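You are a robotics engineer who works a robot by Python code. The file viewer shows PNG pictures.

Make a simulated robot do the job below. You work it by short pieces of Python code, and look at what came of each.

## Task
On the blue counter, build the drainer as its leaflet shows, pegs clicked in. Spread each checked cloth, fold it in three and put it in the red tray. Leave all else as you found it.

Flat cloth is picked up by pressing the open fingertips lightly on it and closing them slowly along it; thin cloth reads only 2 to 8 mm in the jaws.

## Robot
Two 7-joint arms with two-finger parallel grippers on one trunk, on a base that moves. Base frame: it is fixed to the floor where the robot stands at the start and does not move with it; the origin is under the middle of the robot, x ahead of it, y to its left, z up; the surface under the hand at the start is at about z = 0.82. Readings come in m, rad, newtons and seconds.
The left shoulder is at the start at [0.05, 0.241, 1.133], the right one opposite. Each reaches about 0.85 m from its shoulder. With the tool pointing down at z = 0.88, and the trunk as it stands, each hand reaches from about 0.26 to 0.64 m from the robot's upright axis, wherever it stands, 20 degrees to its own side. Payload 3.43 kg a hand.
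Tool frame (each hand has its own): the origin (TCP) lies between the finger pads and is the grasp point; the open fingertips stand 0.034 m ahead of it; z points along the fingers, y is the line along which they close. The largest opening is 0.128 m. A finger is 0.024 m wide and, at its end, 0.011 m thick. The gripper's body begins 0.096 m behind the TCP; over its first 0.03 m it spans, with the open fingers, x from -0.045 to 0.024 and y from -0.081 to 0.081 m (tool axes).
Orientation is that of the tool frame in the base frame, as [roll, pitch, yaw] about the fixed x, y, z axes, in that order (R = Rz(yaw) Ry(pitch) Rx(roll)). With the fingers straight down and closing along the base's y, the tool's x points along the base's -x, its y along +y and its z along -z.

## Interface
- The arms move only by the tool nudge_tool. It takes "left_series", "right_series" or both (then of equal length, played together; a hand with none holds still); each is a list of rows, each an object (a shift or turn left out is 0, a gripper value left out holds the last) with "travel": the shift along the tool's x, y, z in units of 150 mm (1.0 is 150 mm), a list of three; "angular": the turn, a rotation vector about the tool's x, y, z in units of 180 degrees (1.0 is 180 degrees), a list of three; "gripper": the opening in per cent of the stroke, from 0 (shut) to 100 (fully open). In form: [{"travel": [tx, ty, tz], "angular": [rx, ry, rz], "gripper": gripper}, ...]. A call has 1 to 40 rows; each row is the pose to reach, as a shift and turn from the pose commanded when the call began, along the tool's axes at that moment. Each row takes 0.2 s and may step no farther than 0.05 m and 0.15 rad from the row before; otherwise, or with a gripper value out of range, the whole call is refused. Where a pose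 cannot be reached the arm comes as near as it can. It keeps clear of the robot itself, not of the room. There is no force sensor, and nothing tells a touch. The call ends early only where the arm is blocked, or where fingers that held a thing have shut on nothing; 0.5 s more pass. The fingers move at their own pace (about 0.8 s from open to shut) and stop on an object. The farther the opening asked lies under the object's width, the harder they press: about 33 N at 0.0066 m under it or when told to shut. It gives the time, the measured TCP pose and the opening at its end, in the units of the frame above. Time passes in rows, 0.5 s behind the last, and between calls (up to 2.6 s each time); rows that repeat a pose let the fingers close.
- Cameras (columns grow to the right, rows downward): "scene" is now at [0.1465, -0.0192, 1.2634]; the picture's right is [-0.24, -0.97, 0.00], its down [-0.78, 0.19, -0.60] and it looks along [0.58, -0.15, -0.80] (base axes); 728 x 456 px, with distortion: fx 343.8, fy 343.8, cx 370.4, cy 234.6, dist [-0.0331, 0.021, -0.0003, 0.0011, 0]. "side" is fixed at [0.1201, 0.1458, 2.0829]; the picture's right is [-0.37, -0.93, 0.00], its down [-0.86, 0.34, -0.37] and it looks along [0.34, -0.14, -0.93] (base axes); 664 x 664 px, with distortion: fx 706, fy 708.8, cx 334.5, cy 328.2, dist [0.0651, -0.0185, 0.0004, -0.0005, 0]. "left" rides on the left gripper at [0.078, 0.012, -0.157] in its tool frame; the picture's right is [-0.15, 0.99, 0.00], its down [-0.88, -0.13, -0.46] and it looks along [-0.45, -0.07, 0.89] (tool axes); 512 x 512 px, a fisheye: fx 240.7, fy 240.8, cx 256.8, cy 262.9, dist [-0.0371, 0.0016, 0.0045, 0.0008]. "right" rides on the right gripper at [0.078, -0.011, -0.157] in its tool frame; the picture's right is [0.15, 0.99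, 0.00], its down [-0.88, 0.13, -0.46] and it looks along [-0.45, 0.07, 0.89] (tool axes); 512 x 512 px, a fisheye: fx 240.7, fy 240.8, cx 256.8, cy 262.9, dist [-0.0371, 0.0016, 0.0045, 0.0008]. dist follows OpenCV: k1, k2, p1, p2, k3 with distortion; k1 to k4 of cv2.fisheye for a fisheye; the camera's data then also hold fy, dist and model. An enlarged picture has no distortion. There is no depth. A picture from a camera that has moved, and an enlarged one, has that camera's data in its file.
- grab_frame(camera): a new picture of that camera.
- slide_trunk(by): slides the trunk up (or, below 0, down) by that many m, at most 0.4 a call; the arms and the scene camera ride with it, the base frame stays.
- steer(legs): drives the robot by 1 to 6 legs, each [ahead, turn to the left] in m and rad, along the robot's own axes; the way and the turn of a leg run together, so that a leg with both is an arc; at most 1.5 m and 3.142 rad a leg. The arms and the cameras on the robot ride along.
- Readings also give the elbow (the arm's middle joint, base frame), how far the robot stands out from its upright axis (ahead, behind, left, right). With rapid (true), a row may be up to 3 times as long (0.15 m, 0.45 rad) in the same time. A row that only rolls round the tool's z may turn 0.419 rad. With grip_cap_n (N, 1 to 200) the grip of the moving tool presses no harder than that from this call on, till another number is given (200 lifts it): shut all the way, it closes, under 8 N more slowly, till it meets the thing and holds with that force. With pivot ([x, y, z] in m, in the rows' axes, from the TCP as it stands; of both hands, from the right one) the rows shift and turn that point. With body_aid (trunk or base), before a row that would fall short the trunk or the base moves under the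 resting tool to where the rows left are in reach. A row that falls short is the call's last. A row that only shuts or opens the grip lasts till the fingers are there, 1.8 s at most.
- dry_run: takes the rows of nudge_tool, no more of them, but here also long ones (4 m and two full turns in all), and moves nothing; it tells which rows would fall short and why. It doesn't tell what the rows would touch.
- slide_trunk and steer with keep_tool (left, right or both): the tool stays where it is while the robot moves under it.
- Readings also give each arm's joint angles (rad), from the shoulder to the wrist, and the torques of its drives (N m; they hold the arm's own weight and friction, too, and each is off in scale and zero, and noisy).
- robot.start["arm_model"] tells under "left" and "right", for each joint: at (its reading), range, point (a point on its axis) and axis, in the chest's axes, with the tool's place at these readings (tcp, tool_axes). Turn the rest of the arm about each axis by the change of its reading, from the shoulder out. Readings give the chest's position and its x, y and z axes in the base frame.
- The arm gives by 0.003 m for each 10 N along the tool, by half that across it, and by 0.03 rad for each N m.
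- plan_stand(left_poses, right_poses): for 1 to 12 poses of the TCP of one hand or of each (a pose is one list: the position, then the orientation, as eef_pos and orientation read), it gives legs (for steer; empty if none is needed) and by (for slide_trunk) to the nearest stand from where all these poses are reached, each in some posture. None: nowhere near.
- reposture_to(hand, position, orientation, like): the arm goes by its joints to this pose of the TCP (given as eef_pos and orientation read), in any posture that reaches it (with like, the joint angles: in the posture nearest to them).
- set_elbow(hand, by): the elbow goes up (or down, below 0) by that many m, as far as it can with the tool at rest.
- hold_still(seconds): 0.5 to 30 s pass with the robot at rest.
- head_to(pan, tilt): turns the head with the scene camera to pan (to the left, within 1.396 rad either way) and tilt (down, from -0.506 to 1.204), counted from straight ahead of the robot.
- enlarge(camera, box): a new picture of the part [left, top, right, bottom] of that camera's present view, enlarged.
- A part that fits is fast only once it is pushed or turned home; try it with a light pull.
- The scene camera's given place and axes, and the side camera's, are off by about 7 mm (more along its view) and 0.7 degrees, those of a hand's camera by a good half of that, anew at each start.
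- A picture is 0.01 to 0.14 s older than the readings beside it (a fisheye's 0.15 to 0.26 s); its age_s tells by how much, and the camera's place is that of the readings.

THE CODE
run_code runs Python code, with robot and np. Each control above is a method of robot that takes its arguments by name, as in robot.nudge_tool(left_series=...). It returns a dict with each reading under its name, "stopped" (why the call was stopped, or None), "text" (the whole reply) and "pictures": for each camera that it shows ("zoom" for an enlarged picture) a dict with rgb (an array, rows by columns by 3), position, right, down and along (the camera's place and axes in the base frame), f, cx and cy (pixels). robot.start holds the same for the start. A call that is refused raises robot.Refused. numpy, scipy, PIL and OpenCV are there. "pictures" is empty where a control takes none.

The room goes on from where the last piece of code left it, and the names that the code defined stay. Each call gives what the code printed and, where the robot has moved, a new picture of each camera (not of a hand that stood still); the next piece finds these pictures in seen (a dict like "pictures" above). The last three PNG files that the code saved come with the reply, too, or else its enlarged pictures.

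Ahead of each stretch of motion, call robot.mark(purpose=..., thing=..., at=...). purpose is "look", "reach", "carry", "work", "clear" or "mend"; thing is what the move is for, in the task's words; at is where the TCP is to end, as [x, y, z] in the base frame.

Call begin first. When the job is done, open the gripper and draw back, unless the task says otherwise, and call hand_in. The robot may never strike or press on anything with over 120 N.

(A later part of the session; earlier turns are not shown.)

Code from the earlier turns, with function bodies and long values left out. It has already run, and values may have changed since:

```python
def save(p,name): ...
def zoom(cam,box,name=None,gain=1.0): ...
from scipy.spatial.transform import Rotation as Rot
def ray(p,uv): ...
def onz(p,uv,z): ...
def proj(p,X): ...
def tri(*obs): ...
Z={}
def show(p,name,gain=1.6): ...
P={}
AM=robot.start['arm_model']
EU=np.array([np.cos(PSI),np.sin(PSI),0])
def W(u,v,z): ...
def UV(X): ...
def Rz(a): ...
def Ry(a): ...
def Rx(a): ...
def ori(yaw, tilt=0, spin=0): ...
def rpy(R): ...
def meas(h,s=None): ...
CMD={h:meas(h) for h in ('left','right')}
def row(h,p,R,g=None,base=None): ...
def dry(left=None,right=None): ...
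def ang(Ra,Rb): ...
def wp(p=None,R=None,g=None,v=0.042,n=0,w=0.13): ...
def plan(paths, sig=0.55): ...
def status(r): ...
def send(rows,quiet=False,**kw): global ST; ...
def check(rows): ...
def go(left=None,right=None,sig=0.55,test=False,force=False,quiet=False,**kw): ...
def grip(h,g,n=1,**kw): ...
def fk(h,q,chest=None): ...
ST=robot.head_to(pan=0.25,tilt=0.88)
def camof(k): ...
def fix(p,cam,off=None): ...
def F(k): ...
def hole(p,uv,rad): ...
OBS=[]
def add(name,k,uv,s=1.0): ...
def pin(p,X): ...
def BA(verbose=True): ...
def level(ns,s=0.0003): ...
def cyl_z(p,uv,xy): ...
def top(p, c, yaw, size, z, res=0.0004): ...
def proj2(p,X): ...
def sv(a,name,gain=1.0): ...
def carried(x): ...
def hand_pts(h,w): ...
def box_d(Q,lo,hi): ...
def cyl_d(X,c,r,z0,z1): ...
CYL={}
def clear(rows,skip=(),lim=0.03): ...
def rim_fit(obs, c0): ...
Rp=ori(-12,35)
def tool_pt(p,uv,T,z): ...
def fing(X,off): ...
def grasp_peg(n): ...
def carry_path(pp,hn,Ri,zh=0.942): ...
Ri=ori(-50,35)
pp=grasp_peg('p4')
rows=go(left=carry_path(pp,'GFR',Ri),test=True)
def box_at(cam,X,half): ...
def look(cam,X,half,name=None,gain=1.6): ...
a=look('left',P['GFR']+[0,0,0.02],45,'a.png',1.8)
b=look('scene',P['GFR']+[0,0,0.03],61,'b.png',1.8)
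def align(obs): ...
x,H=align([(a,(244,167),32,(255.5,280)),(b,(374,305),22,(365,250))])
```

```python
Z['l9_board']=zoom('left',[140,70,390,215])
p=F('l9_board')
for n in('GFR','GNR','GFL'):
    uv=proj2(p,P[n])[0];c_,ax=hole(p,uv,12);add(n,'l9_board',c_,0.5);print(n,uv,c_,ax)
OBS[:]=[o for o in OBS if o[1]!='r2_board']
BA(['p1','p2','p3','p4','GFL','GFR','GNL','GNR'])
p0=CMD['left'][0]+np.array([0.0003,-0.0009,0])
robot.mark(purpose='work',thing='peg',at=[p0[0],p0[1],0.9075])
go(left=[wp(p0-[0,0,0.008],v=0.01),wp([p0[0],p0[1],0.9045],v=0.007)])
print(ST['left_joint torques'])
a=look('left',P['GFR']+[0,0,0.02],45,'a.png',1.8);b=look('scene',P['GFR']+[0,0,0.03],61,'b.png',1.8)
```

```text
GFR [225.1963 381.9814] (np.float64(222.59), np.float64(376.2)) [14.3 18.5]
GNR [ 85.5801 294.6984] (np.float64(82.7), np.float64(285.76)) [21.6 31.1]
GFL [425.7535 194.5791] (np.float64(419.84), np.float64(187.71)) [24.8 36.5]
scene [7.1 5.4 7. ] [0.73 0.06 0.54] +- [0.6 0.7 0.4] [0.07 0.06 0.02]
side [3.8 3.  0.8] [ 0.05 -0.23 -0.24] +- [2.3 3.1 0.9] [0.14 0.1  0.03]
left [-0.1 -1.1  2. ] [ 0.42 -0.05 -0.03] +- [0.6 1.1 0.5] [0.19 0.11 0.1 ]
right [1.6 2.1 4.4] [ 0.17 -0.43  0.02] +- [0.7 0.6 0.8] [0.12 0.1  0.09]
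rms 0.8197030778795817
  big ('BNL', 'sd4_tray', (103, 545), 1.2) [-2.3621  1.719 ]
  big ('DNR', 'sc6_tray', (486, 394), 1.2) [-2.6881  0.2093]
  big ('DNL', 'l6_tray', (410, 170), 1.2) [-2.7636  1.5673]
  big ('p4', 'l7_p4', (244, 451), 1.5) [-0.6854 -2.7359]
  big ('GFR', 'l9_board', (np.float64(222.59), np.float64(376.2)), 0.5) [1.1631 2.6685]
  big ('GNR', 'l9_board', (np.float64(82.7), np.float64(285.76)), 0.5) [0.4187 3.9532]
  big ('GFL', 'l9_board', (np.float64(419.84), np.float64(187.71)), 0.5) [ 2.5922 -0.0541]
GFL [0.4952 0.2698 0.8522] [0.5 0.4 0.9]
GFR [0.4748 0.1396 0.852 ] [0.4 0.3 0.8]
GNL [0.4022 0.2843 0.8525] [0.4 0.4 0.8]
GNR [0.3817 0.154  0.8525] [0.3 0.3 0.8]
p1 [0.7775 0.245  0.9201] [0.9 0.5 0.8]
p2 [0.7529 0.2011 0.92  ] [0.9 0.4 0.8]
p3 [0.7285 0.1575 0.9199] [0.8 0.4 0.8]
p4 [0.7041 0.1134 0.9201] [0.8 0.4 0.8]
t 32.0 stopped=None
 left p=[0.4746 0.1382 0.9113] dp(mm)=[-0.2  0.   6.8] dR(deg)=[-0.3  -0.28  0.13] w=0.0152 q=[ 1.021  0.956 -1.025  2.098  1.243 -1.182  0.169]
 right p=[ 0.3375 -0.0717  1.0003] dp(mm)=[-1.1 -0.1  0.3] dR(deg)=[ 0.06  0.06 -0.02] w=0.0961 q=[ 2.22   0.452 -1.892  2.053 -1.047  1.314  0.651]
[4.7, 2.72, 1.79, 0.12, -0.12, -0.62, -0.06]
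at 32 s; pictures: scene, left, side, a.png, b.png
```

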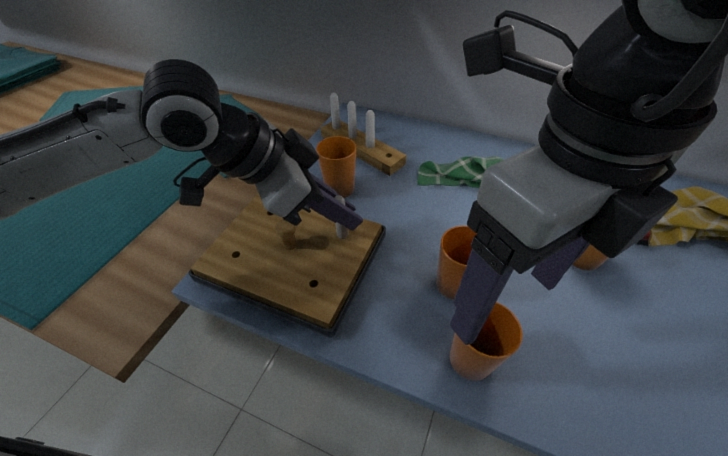

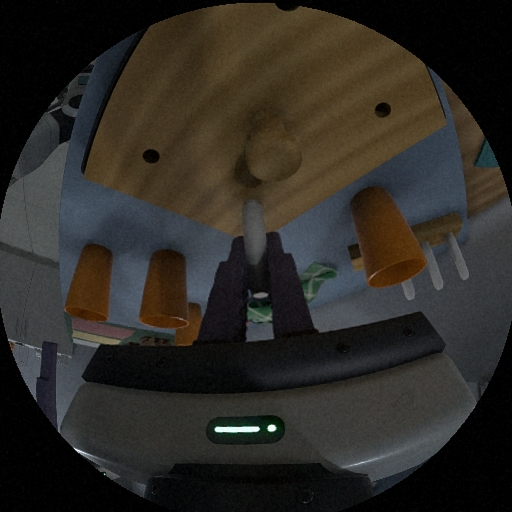

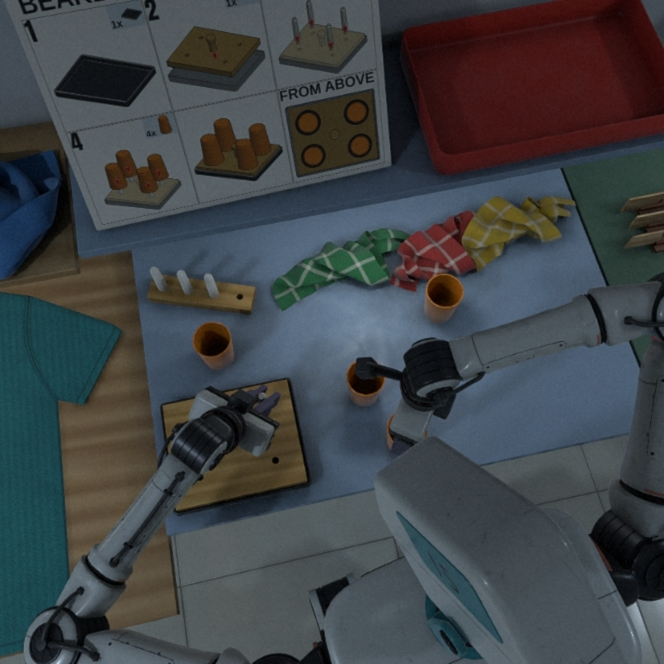

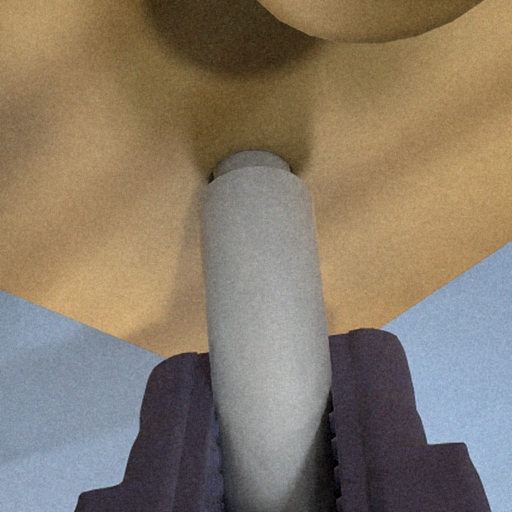

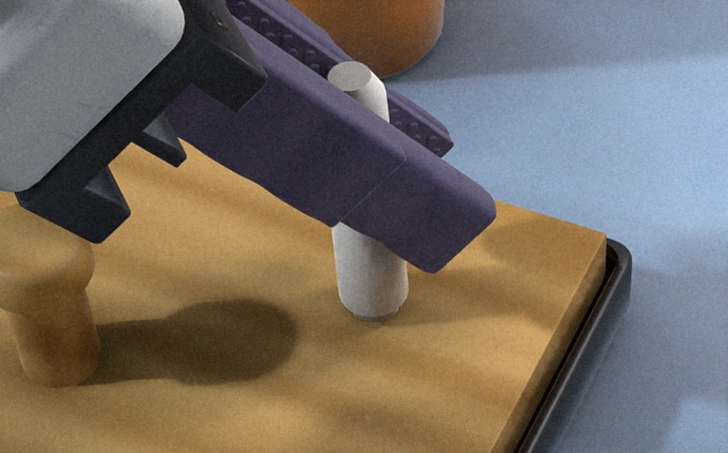

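```python
go(left=[wp([p0[0],p0[1],0.8965],v=0.005)])
print(ST['left_joint torques'])
a=look('left',P['GFR']+[0,0,0.02],45,'a.png',1.8);b=look('scene',P['GFR']+[0,0,0.03],61,'b.png',1.8)
```

```text
t 32.9 stopped=None
 left p=[0.4746 0.1381 0.9063] dp(mm)=[-0.2 -0.1  9.8] dR(deg)=[-0.26 -0.32  0.17] w=0.0152 q=[ 1.011  0.956 -1.03   2.096  1.232 -1.171  0.168]
 right p=[ 0.3373 -0.0718  1.0002] dp(mm)=[-1.3 -0.2  0.2] dR(deg)=[ 0.06  0.06 -0.02] w=0.0961 q=[ 2.22   0.452 -1.892  2.053 -1.047  1.314  0.651]
[3.03, 2.66, 0.32, -0.96, -0.08, -1.2, -0.12]
at 33 s; pictures: scene, left, side, a.png, b.png
```

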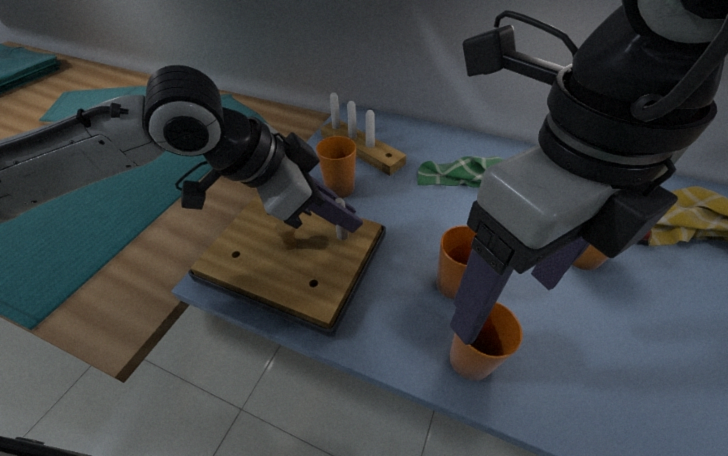

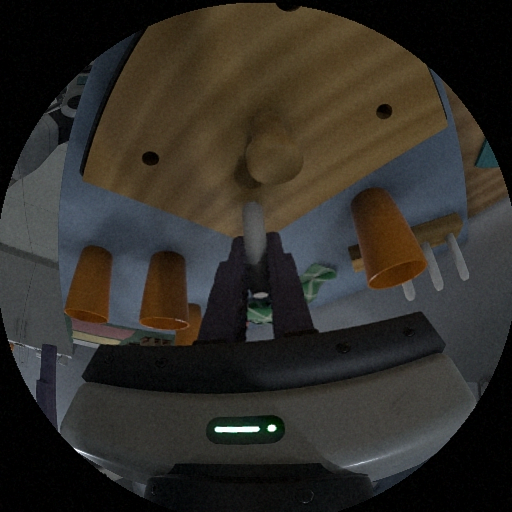

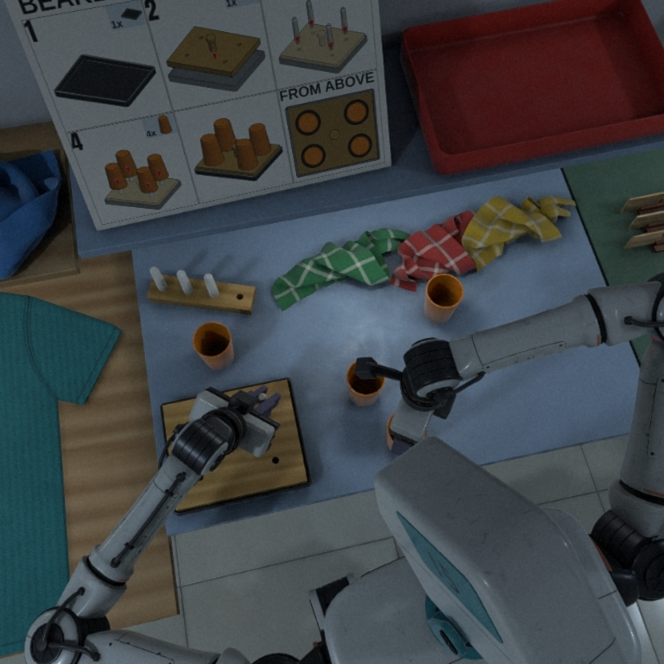

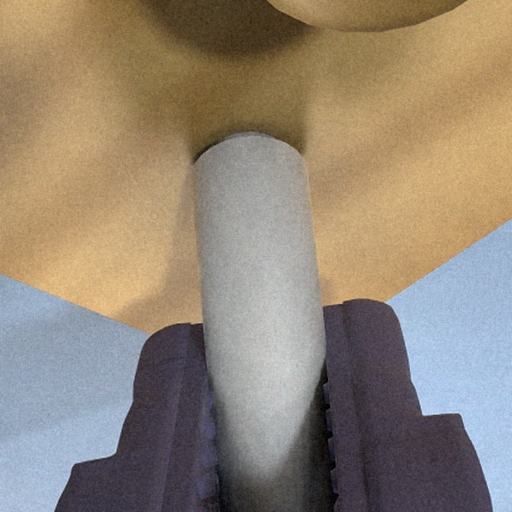

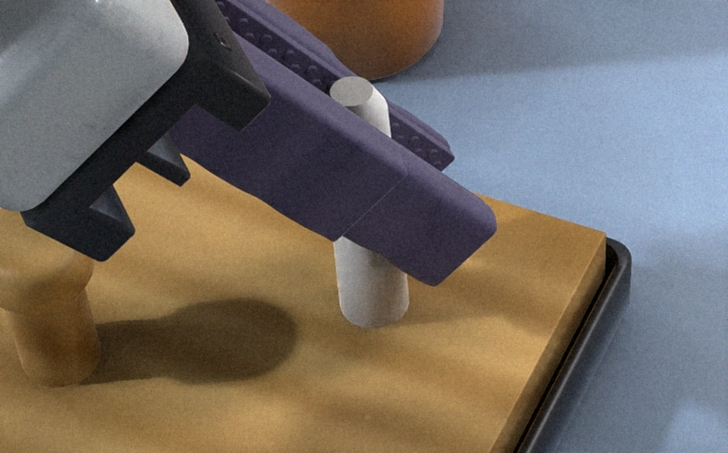

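```python
def force(h,tau0,s=None,full=False):
    s=s or ST;q=s[h+'_joint angles'];m=AM[h];R=np.eye(3);t=np.zeros(3);ax=[];pts=[]
    for i in range(7):
        a=np.array(m['axis'][i]);a=a/np.linalg.norm(a);p=np.array(m['point'][i]);pts.append(R@p+t);ax.append(R@a)
        Ri=Rot.from_rotvec(a*(q[i]-m['at'][i])).as_matrix();t=t+R@(p-Ri@p);R=R@Ri
    tcp=R@np.array(m['tcp'])+t
    J=np.array([np.r_[np.cross(a,tcp-p),a] for a,p in zip(ax,pts)]);d=np.array(s[h+'_joint torques'])-np.array(tau0)
    w=1/np.array([0.5,0.5,0.4,0.4,0.1,0.1,0.1])
    if not full: J=J[:,:3]
    f=np.linalg.lstsq(J*w[:,None],d*w,rcond=None)[0];return f
tau0=[10.14, 2.73, 7.15, 1.32, -0.18, 0.64, 0.02]
print(force('left',tau0),force('left',tau0,full=True))
a=look('left',P['GFR']+[0,0,0.0],20,'a.png',1.8);b=look('side',P['p3']-[0,0,0.06],55,'b.png',1.8)
```

```text
[  3.0406  -2.4067 -18.632 ] [  3.7057  -2.7843 -18.4451   0.1425   0.1247  -0.1749]
at 33 s; pictures: a.png, b.png
```

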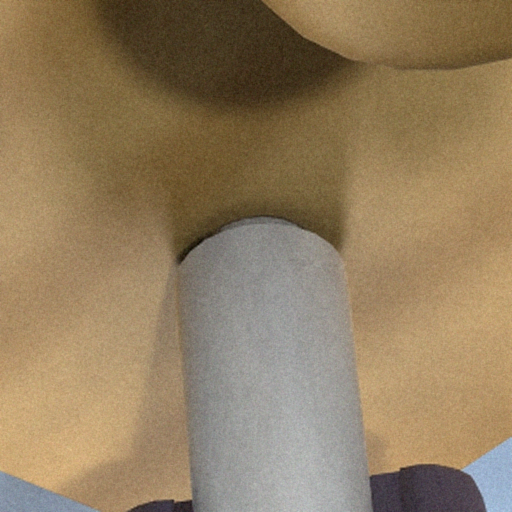

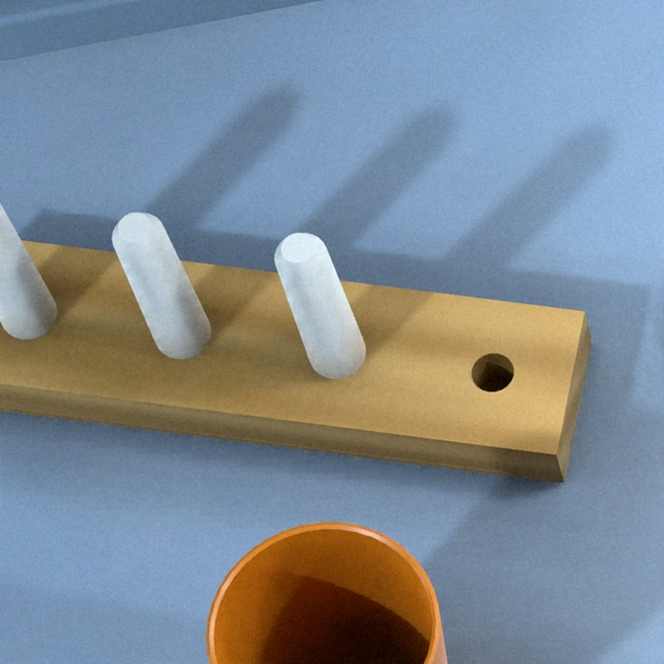

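```python
go(left=[wp([p0[0],p0[1],0.8865],v=0.005)])
print(force('left',tau0))
a=look('left',P['GFR']+[0,0,0.01],30,'a.png',1.8);b=look('scene',P['GFR']+[0,0,0.03],61,'b.png',1.8)
```

```text
t 33.9 stopped=None
 left p=[0.4747 0.1378 0.906 ] dp(mm)=[-0.1 -0.4 19.5] dR(deg)=[-0.44 -0.83 -0.03] w=0.0154 q=[ 1.002  0.96  -1.028  2.094  1.227 -1.159  0.159]
 right p=[ 0.3362 -0.072   1.0006] dp(mm)=[-2.4 -0.4  0.6] dR(deg)=[ 0.06 -0.1  -0.02] w=0.0961 q=[ 2.218  0.452 -1.892  2.053 -1.049  1.314  0.651]
[  4.4474  -2.5405 -35.0089]
at 34 s; pictures: scene, side, a.png, b.png
```

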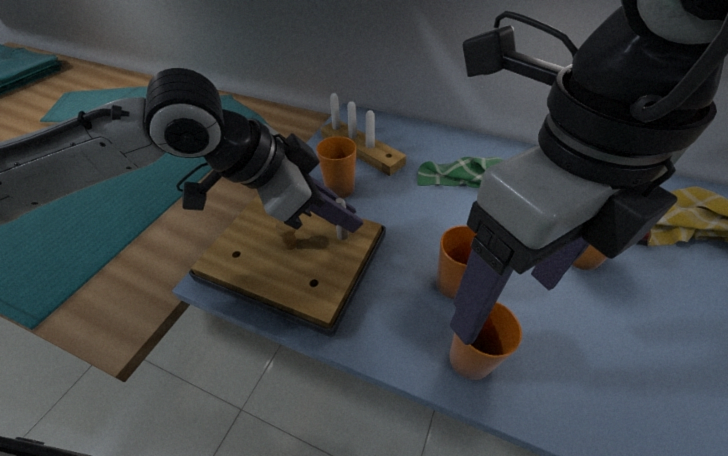

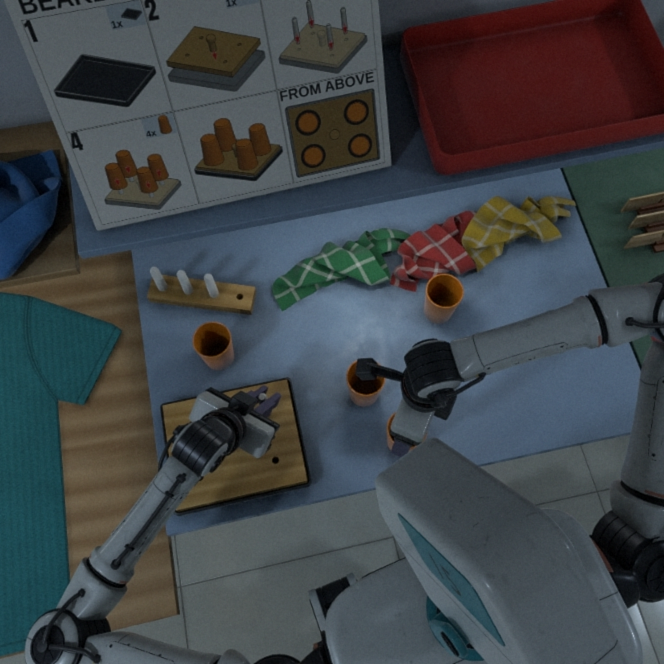

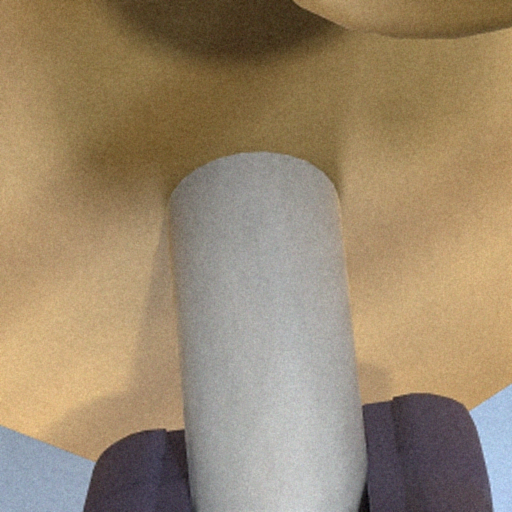

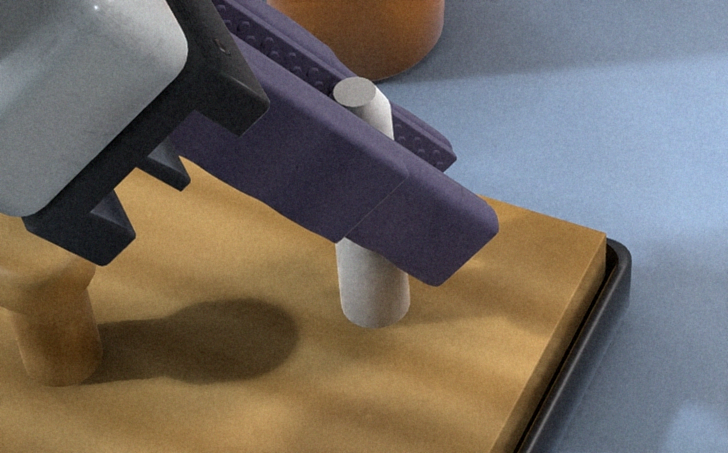

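```python
go(left=[wp([p0[0],p0[1],0.910],v=0.012)])
print(force('left',tau0))
a=look('left',P['GFR']+[0,0,0.01],30,'a.png',1.8);b=look('scene',P['GFR']+[0,0,0.03],61,'b.png',1.8)
```

```text
t 35.2 stopped=None
 left p=[0.4751 0.1384 0.9087] dp(mm)=[ 0.3  0.2 -1.3] dR(deg)=[-0.11  0.12  0.06] w=0.0152 q=[ 1.018  0.953 -1.023  2.096  1.243 -1.189  0.168]
 right p=[ 0.3387 -0.0715  1.0006] dp(mm)=[0.1 0.1 0.6] dR(deg)=[-0.02  0.15 -0.02] w=0.0961 q=[ 2.222  0.452 -1.89   2.051 -1.045  1.318  0.649]
[-1.6648  0.8358  5.1628]
at 35 s; pictures: scene, side, a.png, b.png
```

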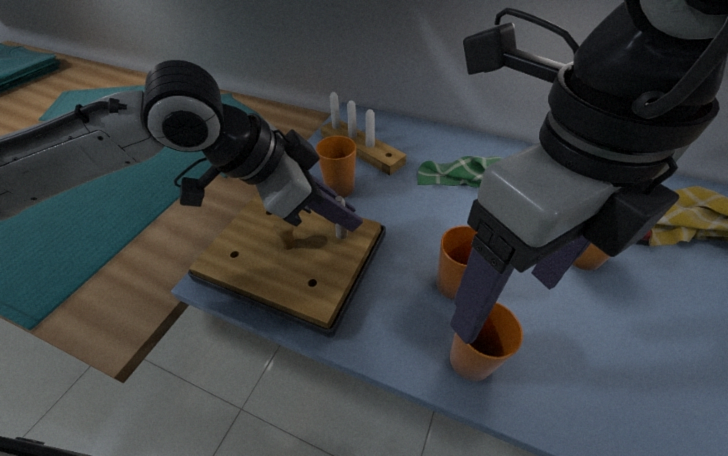

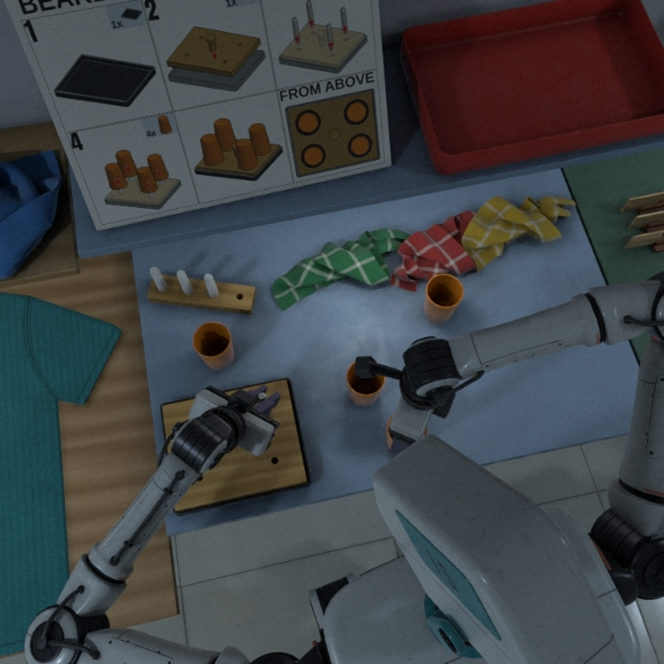

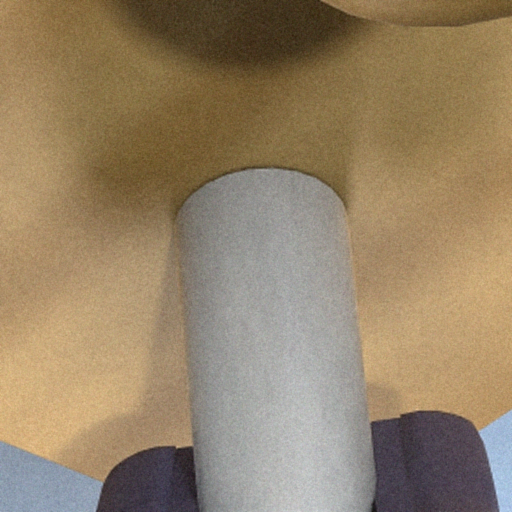

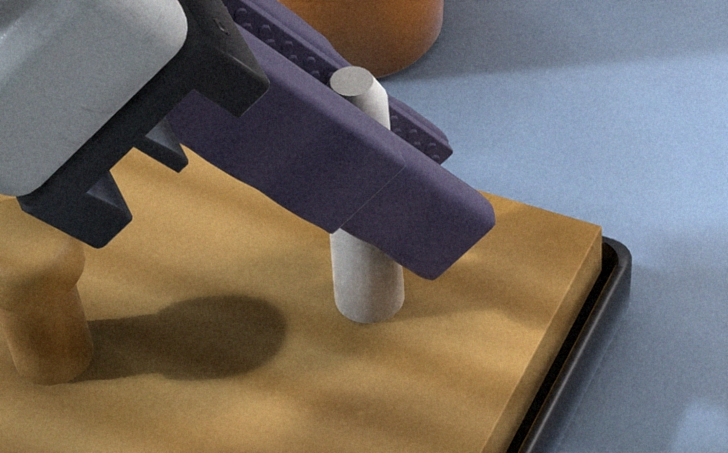

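```python
def release_and_next(nxt,zseat=0.9062):
    p=CMD['left'][0].copy();R=CMD['left'][1];p[2]=zseat
    robot.mark(purpose='clear',thing='peg',at=(p+[0,0,0.08]).tolist())
    go(left=[wp(p,v=0.01)],sig=0.3,quiet=True)
    pp=np.array([*P[nxt][:2],0.898])
    robot.mark(purpose='reach',thing='peg',at=pp.tolist())
    L=[wp(p,g=28,n=2),wp(p+[0,0,0.085],v=0.035),wp(pp-0.115*Rp[:,2]+[0,0,0.01],Rp),wp(pp-0.05*Rp[:,2],Rp,v=0.03),wp(pp,Rp,v=0.022)]
    rows=go(left=L,test=True);clear(rows,lim=0.02)
    return L,pp
CYL['GFR']=(P['GFR'][:2],0.008,0.85,0.93)
L,pp=release_and_next('p3')
```

```text
17 rows: every row is in reach
clearance: {'l:p2': (0.005, 16), 'l:p3': (0.01, 16), 'l:GFR': (0.009, 0)}
at 36 s; pictures: scene, side
```

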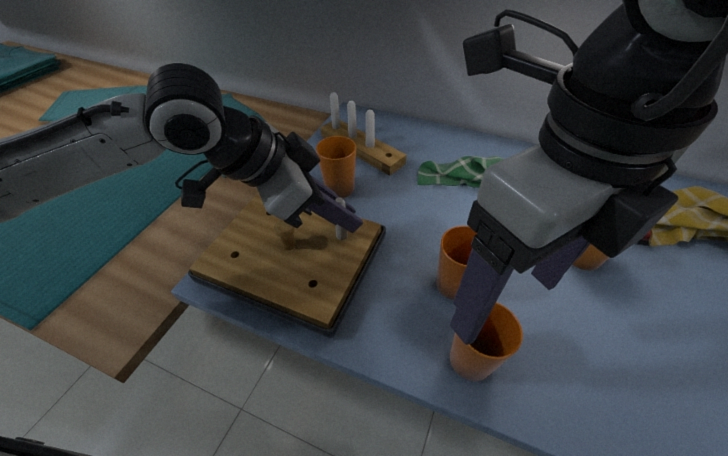

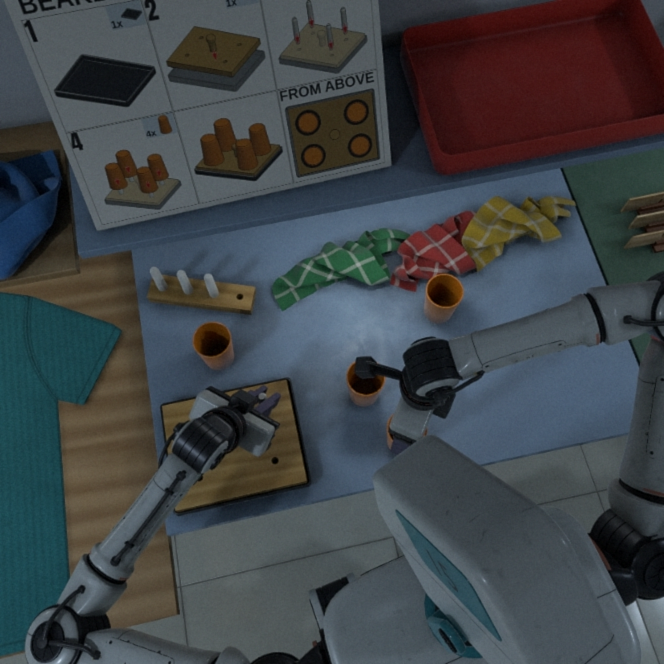

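```python
go(left=L);grip('left',0)
def holes_now(ns):
    b=look('scene',[0.44,0.21,0.853],110,'b.png');c=look('side',[0.44,0.21,0.853],85,'c.png')
    for n in ns:
        out=[]
        for p,rad in((b,11),(c,13)):
            try: out.append(onz(p,hole(p,proj2(p,P[n])[0],rad)[0],P[n][2]))
            except Exception as e: out.append(np.full(3,np.nan))
        print(n,P[n],[np.round((o-P[n])*1e3,1) for o in out])
        if np.linalg.norm(out[0]-P[n])<0.006: P[n]=out[0]
holes_now(['GFL','GNL','GNR'])
a=look('left',pp,50,'a.png',1.8)
```

```text
t 41.4 stopped=None
 left p=[0.7282 0.1573 0.8981] dp(mm)=[-0.3 -0.2  0.1] dR(deg)=[ 0.14 -0.15 -0.06] w=0.0363 q=[ 1.285  0.363 -1.129  1.035  0.93  -1.143  0.408]
 right p=[ 0.3384 -0.0716  1.    ] dp(mm)=[-0.2  0.   0. ] dR(deg)=[-0.02  0.15 -0.02] w=0.0961 q=[ 2.22   0.452 -1.89   2.053 -1.045  1.318  0.649]
t 42.1 stopped=None
 left p=[0.7287 0.1574 0.8984] dp(mm)=[ 0.2 -0.1  0.4] dR(deg)=[ 0.14 -0.15 -0.06] w=0.0152 q=[ 1.285  0.361 -1.129  1.031  0.932 -1.141  0.405]
 right p=[ 0.3384 -0.0717  1.    ] dp(mm)=[-0.2 -0.1  0. ] dR(deg)=[-0.02  0.15 -0.02] w=0.0961 q=[ 2.22   0.452 -1.89   2.053 -1.045  1.316  0.649]
GFL [0.4952 0.2698 0.8522] [array([-0.3,  1.3, -0. ]), array([-0.2,  1.2, -0. ])]
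GNL [0.4022 0.2843 0.8525] [array([-0.6,  1. ,  0. ]), array([-0.4,  0.9, -0. ])]
GNR [0.3817 0.154  0.8525] [array([-0.3,  0.5,  0. ]), array([0. , 0.6, 0. ])]
at 42 s; pictures: scene, left, side, b.png, c.png, a.png
```

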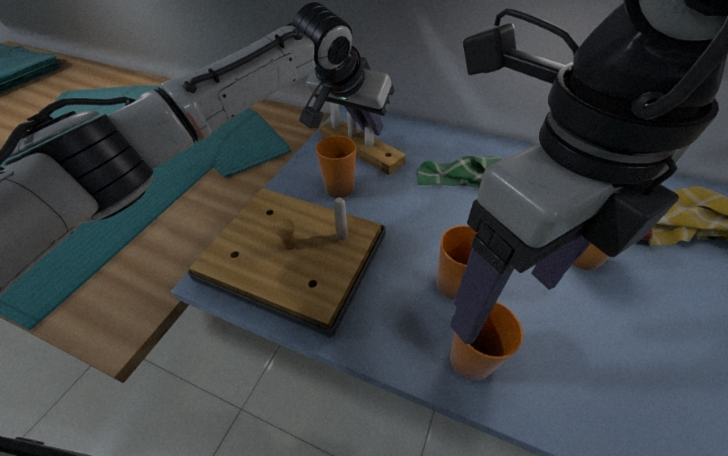

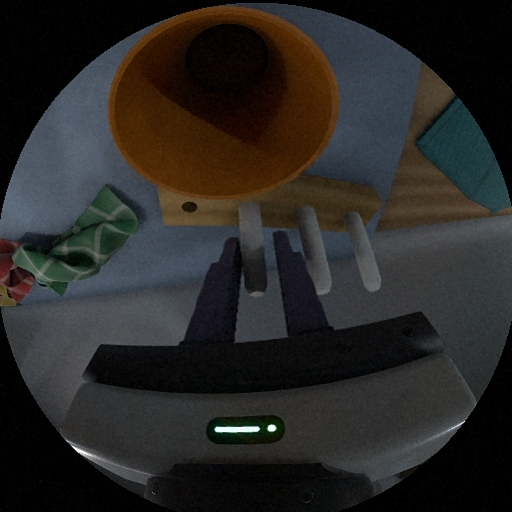

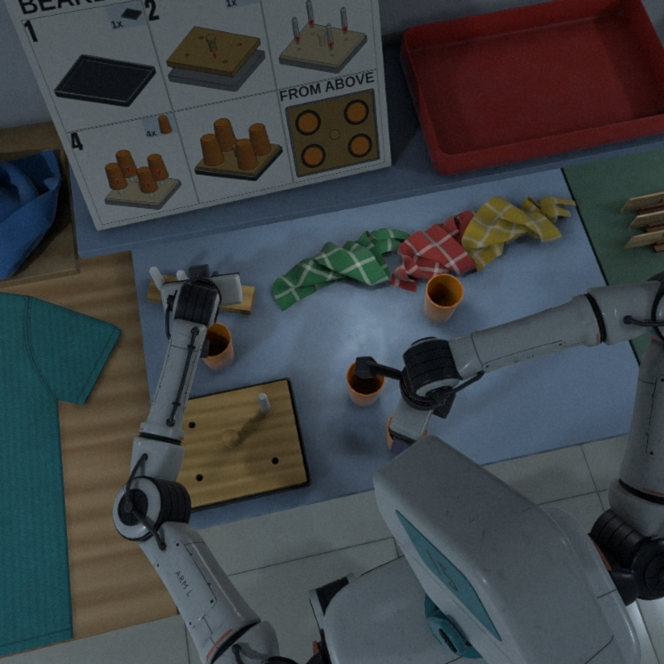

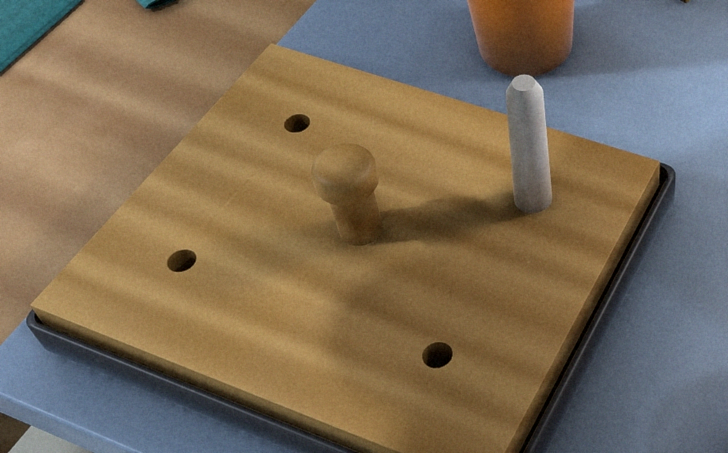

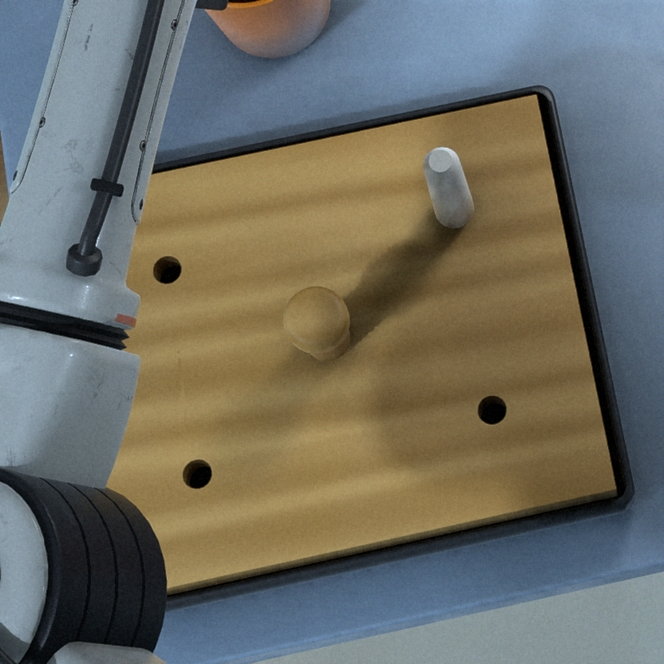

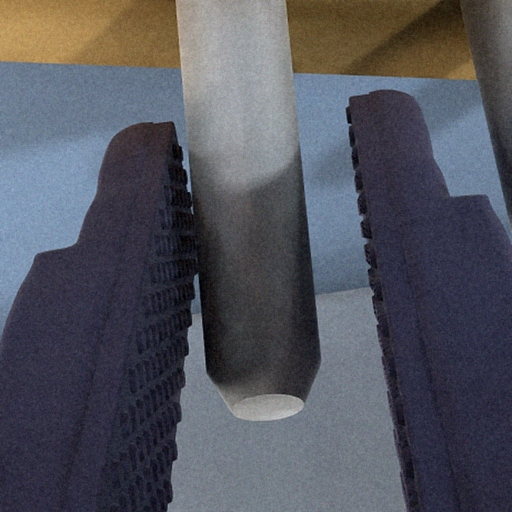

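```python
z=zoom('left',[205,140,305,280],'a.png',1.8);print(z['age_s'])
c=look('side',P['p3']-[0,0,0.06],60,'c.png')
CYL.pop('p3')
rows=go(left=carry_path(pp,'GFL',Ri,0.932),test=True);clear(rows)
print([ (np.round(np.linalg.norm(r_[0][:2]-P['c1'][:2])-0.034,3),np.round(r_[0][2]-0.073-0.915,3)) for r_ in rows['left']])
```

```text
0.248
17 rows: every row is in reach
clearance: {'l:p2': (0.014, 0)}
[(np.float64(0.086), np.float64(-0.086)), (np.float64(0.086), np.float64(-0.075)), (np.float64(0.085), np.float64(-0.061)), (np.float64(0.075), np.float64(-0.041)), (np.float64(0.055), np.float64(-0.015)), (np.float64(0.033), np.float64(0.009)), (np.float64(0.009), np.float64(0.018)), (np.float64(-0.013), np.float64(0.017)), (np.float64(-0.015), np.float64(0.016)), (np.float64(0.008), np.float64(0.014)), (np.float64(0.033), np.float64(0.012)), (np.float64(0.059), np.float64(0.006)), (np.float64(0.085), np.float64(-0.004)), (np.float64(0.105), np.float64(-0.017)), (np.float64(0.11), np.float64(-0.034)), (np.float64(0.11), np.float64(-0.051)), (np.float64(0.11), np.float64(-0.056))]
at 42 s; pictures: scene, side, a.png, c.png
```

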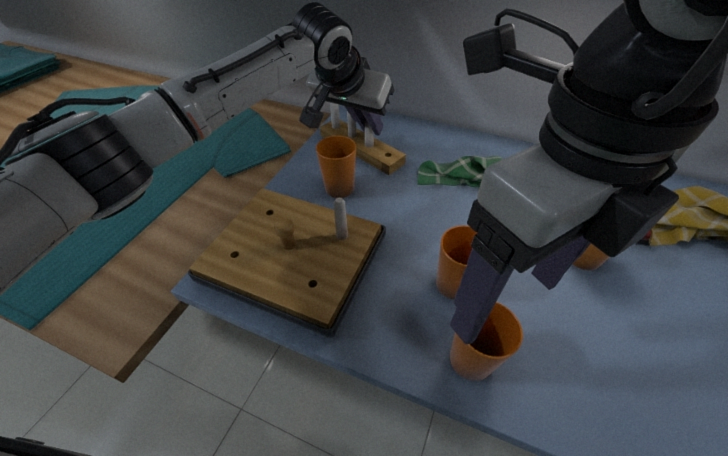

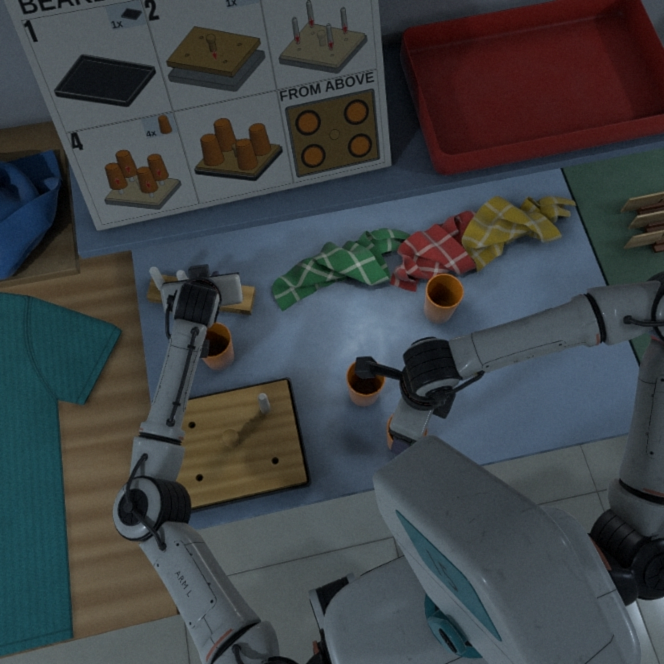

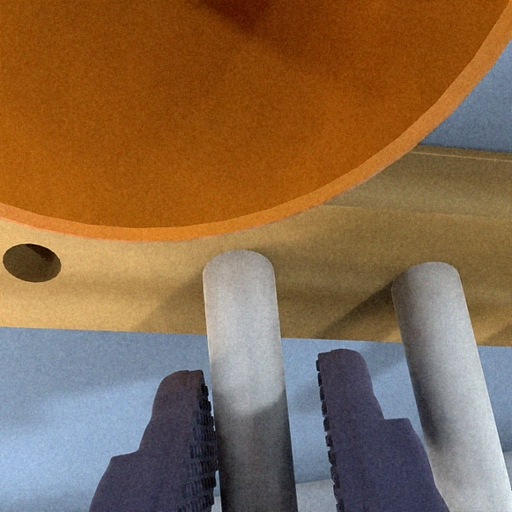

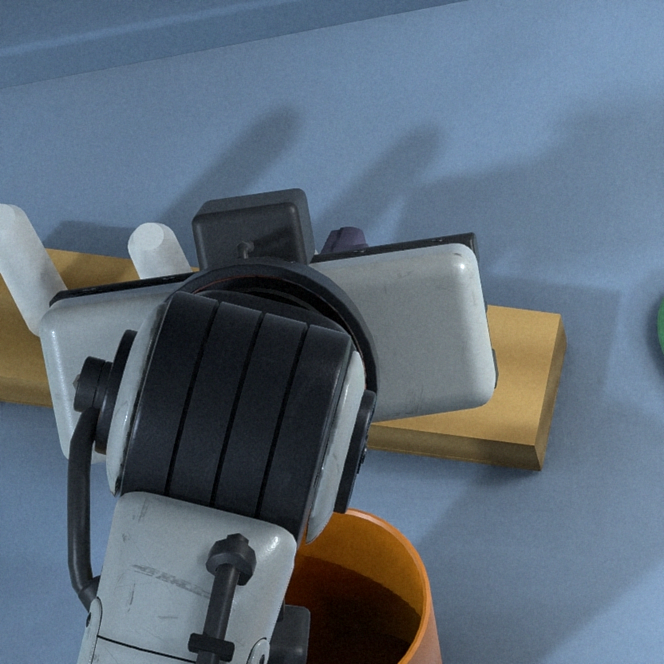

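```python
def carry_path(pp,hn,Ri,zh=0.932):
    h=P[hn]+np.array([0.0002,-0.001,0])
    return [wp(pp+[0,0,0.036],v=0.014),wp(pp+[0,0,0.115]-0.06*EU,v=0.035),wp([*(0.75*h[:2]+0.25*pp[:2]),1.012],Ri),wp([*h[:2],0.975],Ri,v=0.03),wp([*h[:2],zh],Ri,v=0.02)]
robot.mark(purpose='carry',thing='peg',at=[*P['GFL'][:2],0.932])
go(left=carry_path(pp,'GFL',Ri))
tau0=ST['left_joint torques']
a=look('left',P['GFL']+[0,0,0.015],45,'a.png',1.8);b=look('scene',P['GFL']+[0,0,0.02],61,'b.png',1.8)
```

```text
t 45.9 stopped=None
 left p=[0.4957 0.2704 0.9319] dp(mm)=[ 0.6  0.4 -0.1] dR(deg)=[-0.03  0.2  -0.11] w=0.0152 q=[ 0.981  1.229 -0.89   1.918  1.597 -1.155 -0.283]
 right p=[ 0.3385 -0.0716  1.    ] dp(mm)=[-0.1  0.   0. ] dR(deg)=[-0.02  0.15 -0.02] w=0.0961 q=[ 2.222  0.452 -1.89   2.051 -1.044  1.318  0.649]
at 46 s; pictures: scene, left, side, a.png, b.png
```

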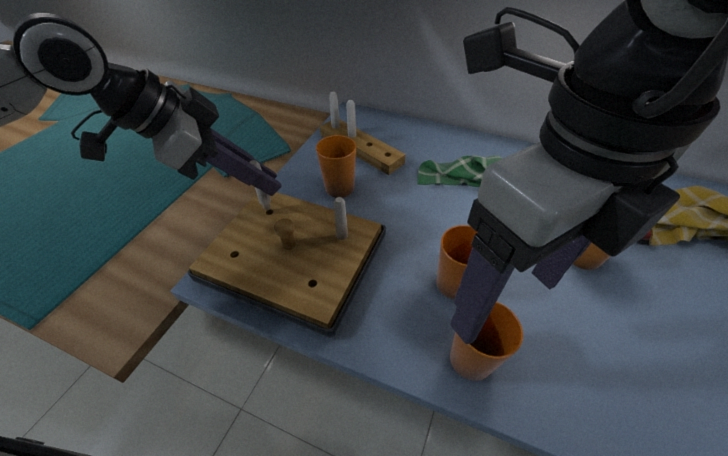

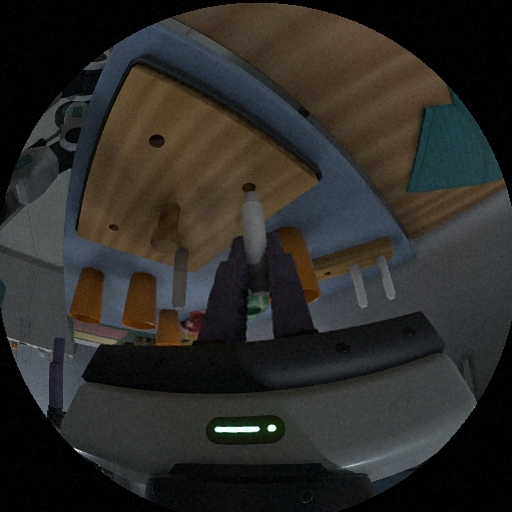

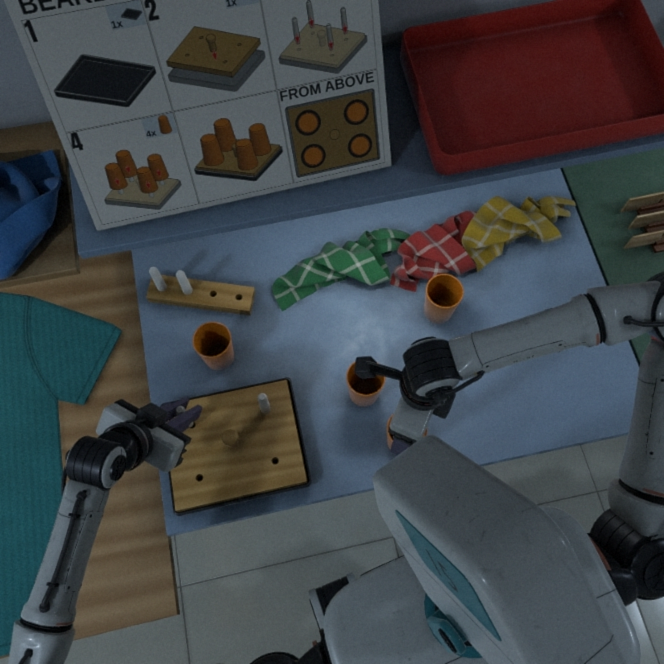

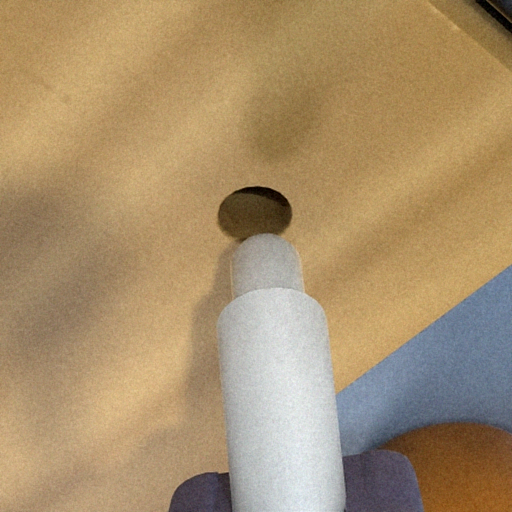

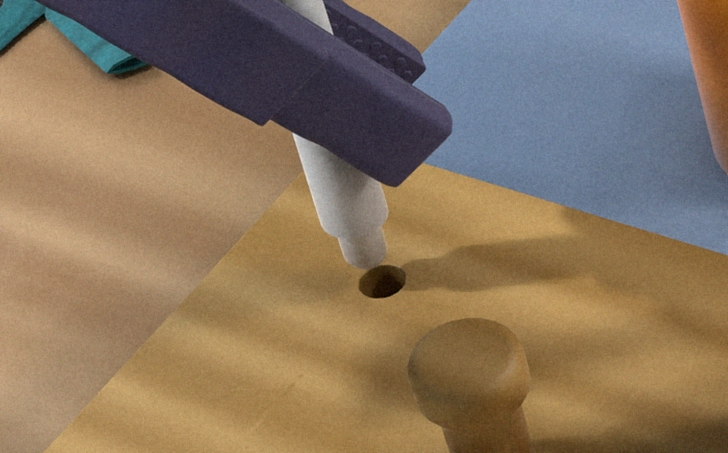

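```python
def align2(obs,zb=0.852):
    A=[];bb=[]
    for p,h,t in obs:
        Hp=onz(p,h,zb);o,d=ray(p,t);n=np.array([-d[1],d[0]]);n/=np.linalg.norm(n);A.append(n);bb.append(n@(o-Hp)[:2])
    x=np.linalg.lstsq(np.array(A),np.array(bb),rcond=None)[0]
    print('offsets mm',np.round(np.array(bb)*1e3,2),'xy',np.round(x*1e3,2));return x
hb=hole(b,(382,281),20)[0];print(hb)
x=align2([(a,(255,214),(266.5,275)),(b,hb,(362,244))])
align2([(a,(255,214),(273,325)),(b,hb,(353,218))])
align2([(a,(255,214),(286,480)),(b,hb,(326,140))])
```

```text
(np.float64(381.9), np.float64(281.27))
offsets mm [1.   1.92] xy [-0.32  2.17]
offsets mm [1.3  2.01] xy [-0.14  2.42]
offsets mm [1.04 2.26] xy [-0.5   2.46]
at 46 s; pictures: none, as the robot has not moved
```

```python
def press(hn,x):
    global p0
    p0=CMD['left'][0]-np.array([x[0],x[1],0])
    robot.mark(purpose='work',thing='peg',at=[p0[0],p0[1],0.906])
    go(left=[wp(p0-[0,0,0.003],v=0.004),wp([p0[0],p0[1],0.915],v=0.006),wp([p0[0],p0[1],0.888],v=0.007)])
    print(force('left',tau0))
    look('left',P[hn]+[0,0,0.01],30,'a.png',1.8)
    if meas('left')[0][2]<0.909:
        go(left=[wp([p0[0],p0[1],0.9095],v=0.012)]);print(force('left',tau0))
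        look('left',P[hn]+[0,0,0.01],30,'b.png',1.8)
    look('scene',P[hn]+[0,0,0.02],61,'c.png',1.8)
press('GFL',x)
```

```text
t 47.9 stopped=None
 left p=[0.496  0.268  0.9071] dp(mm)=[ 0.6  0.2 19.1] dR(deg)=[-0.37 -0.65  0.07] w=0.0152 q=[ 0.916  1.227 -0.908  1.913  1.562 -1.077 -0.302]
 right p=[ 0.3365 -0.0725  1.0004] dp(mm)=[-2.1 -0.9  0.4] dR(deg)=[ 0.15 -0.02 -0.02] w=0.0961 q=[ 2.22   0.452 -1.89   2.053 -1.045  1.316  0.649]
[  5.0531  -1.5943 -32.053 ]
t 49.1 stopped=None
 left p=[0.4954 0.2679 0.9079] dp(mm)=[-0.   0.1 -1.6] dR(deg)=[-0.02  0.01  0.11] w=0.0152 q=[ 0.925  1.225 -0.904  1.923  1.557 -1.098 -0.284]
 right p=[ 0.3386 -0.0715  1.0005] dp(mm)=[-0.   0.1  0.5] dR(deg)=[-0.02  0.15 -0.02] w=0.0961 q=[ 2.224  0.454 -1.888  2.051 -1.044  1.319  0.648]
[-1.0233  0.5212  3.6191]
at 49 s; pictures: scene, left, side, a.png, b.png, c.png
```

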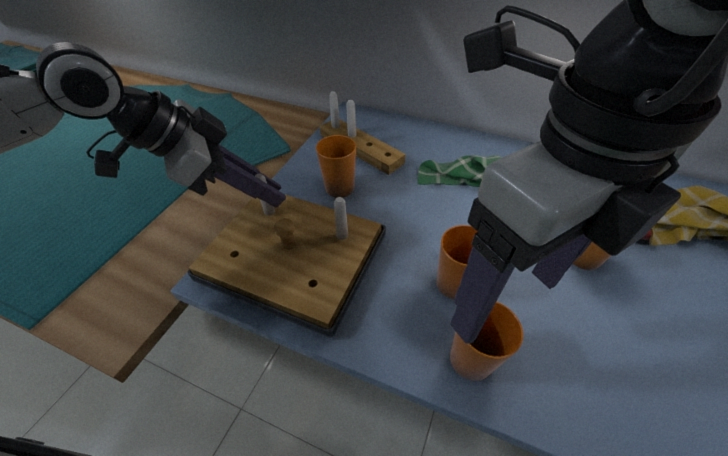

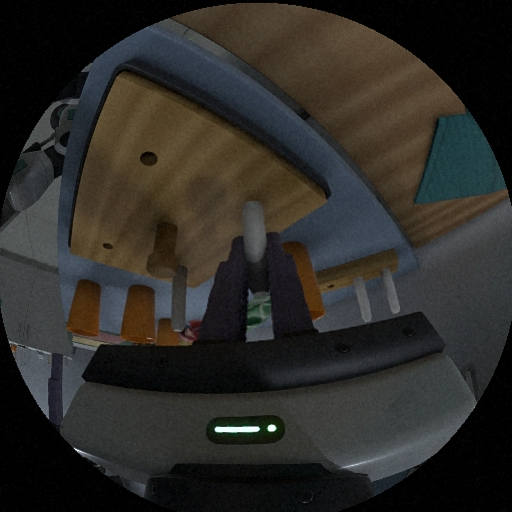

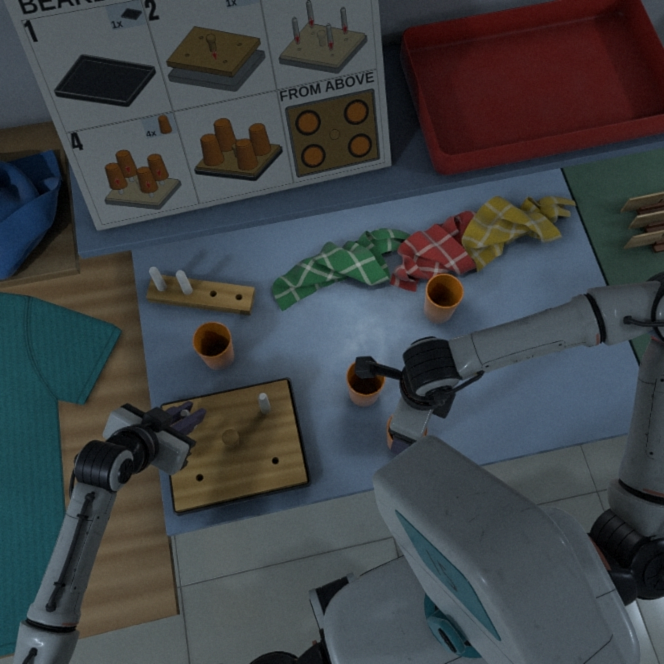

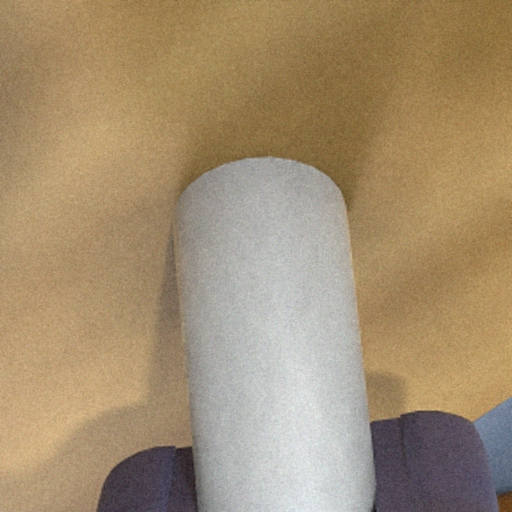

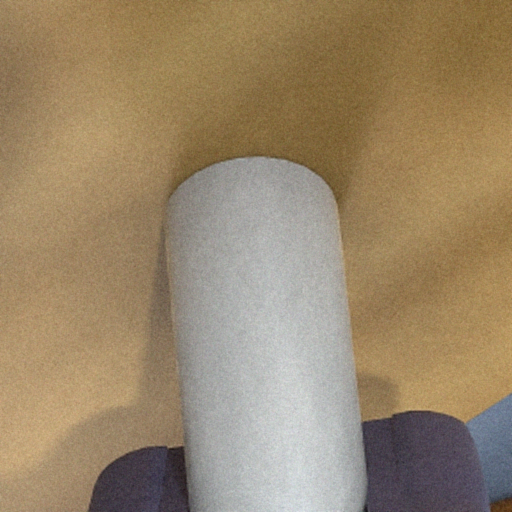

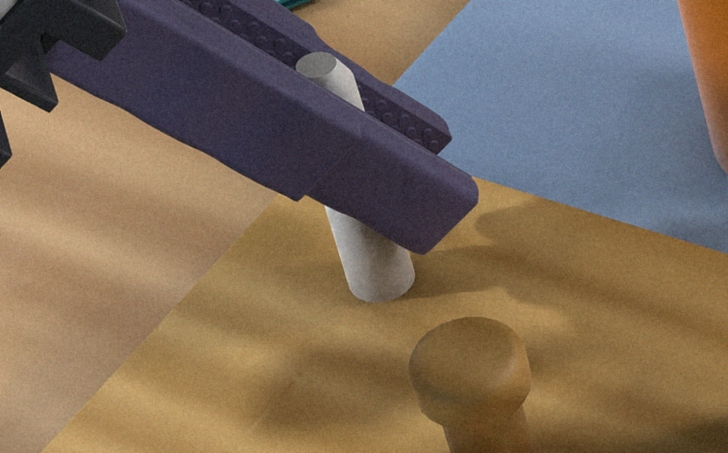

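```python
CYL['GFL']=(P['GFL'][:2],0.008,0.85,0.93)
Z['sc10_pegs']=zoom('scene',[300,85,430,205],'a.png',1.5)
Z['sd10_pegs']=zoom('side',[140,255,260,325],'b.png',1.4)
for k in('sc10_pegs','sd10_pegs'): print(k,proj2(F(k),np.array([P['p1'],P['p2']])))
```

```text
sc10_pegs [[245.9025  27.5626]
 [312.5754  59.936 ]]
sd10_pegs [[ 73.3655 214.9563]
 [223.0559 234.2586]]
at 49 s; pictures: a.png, b.png
```

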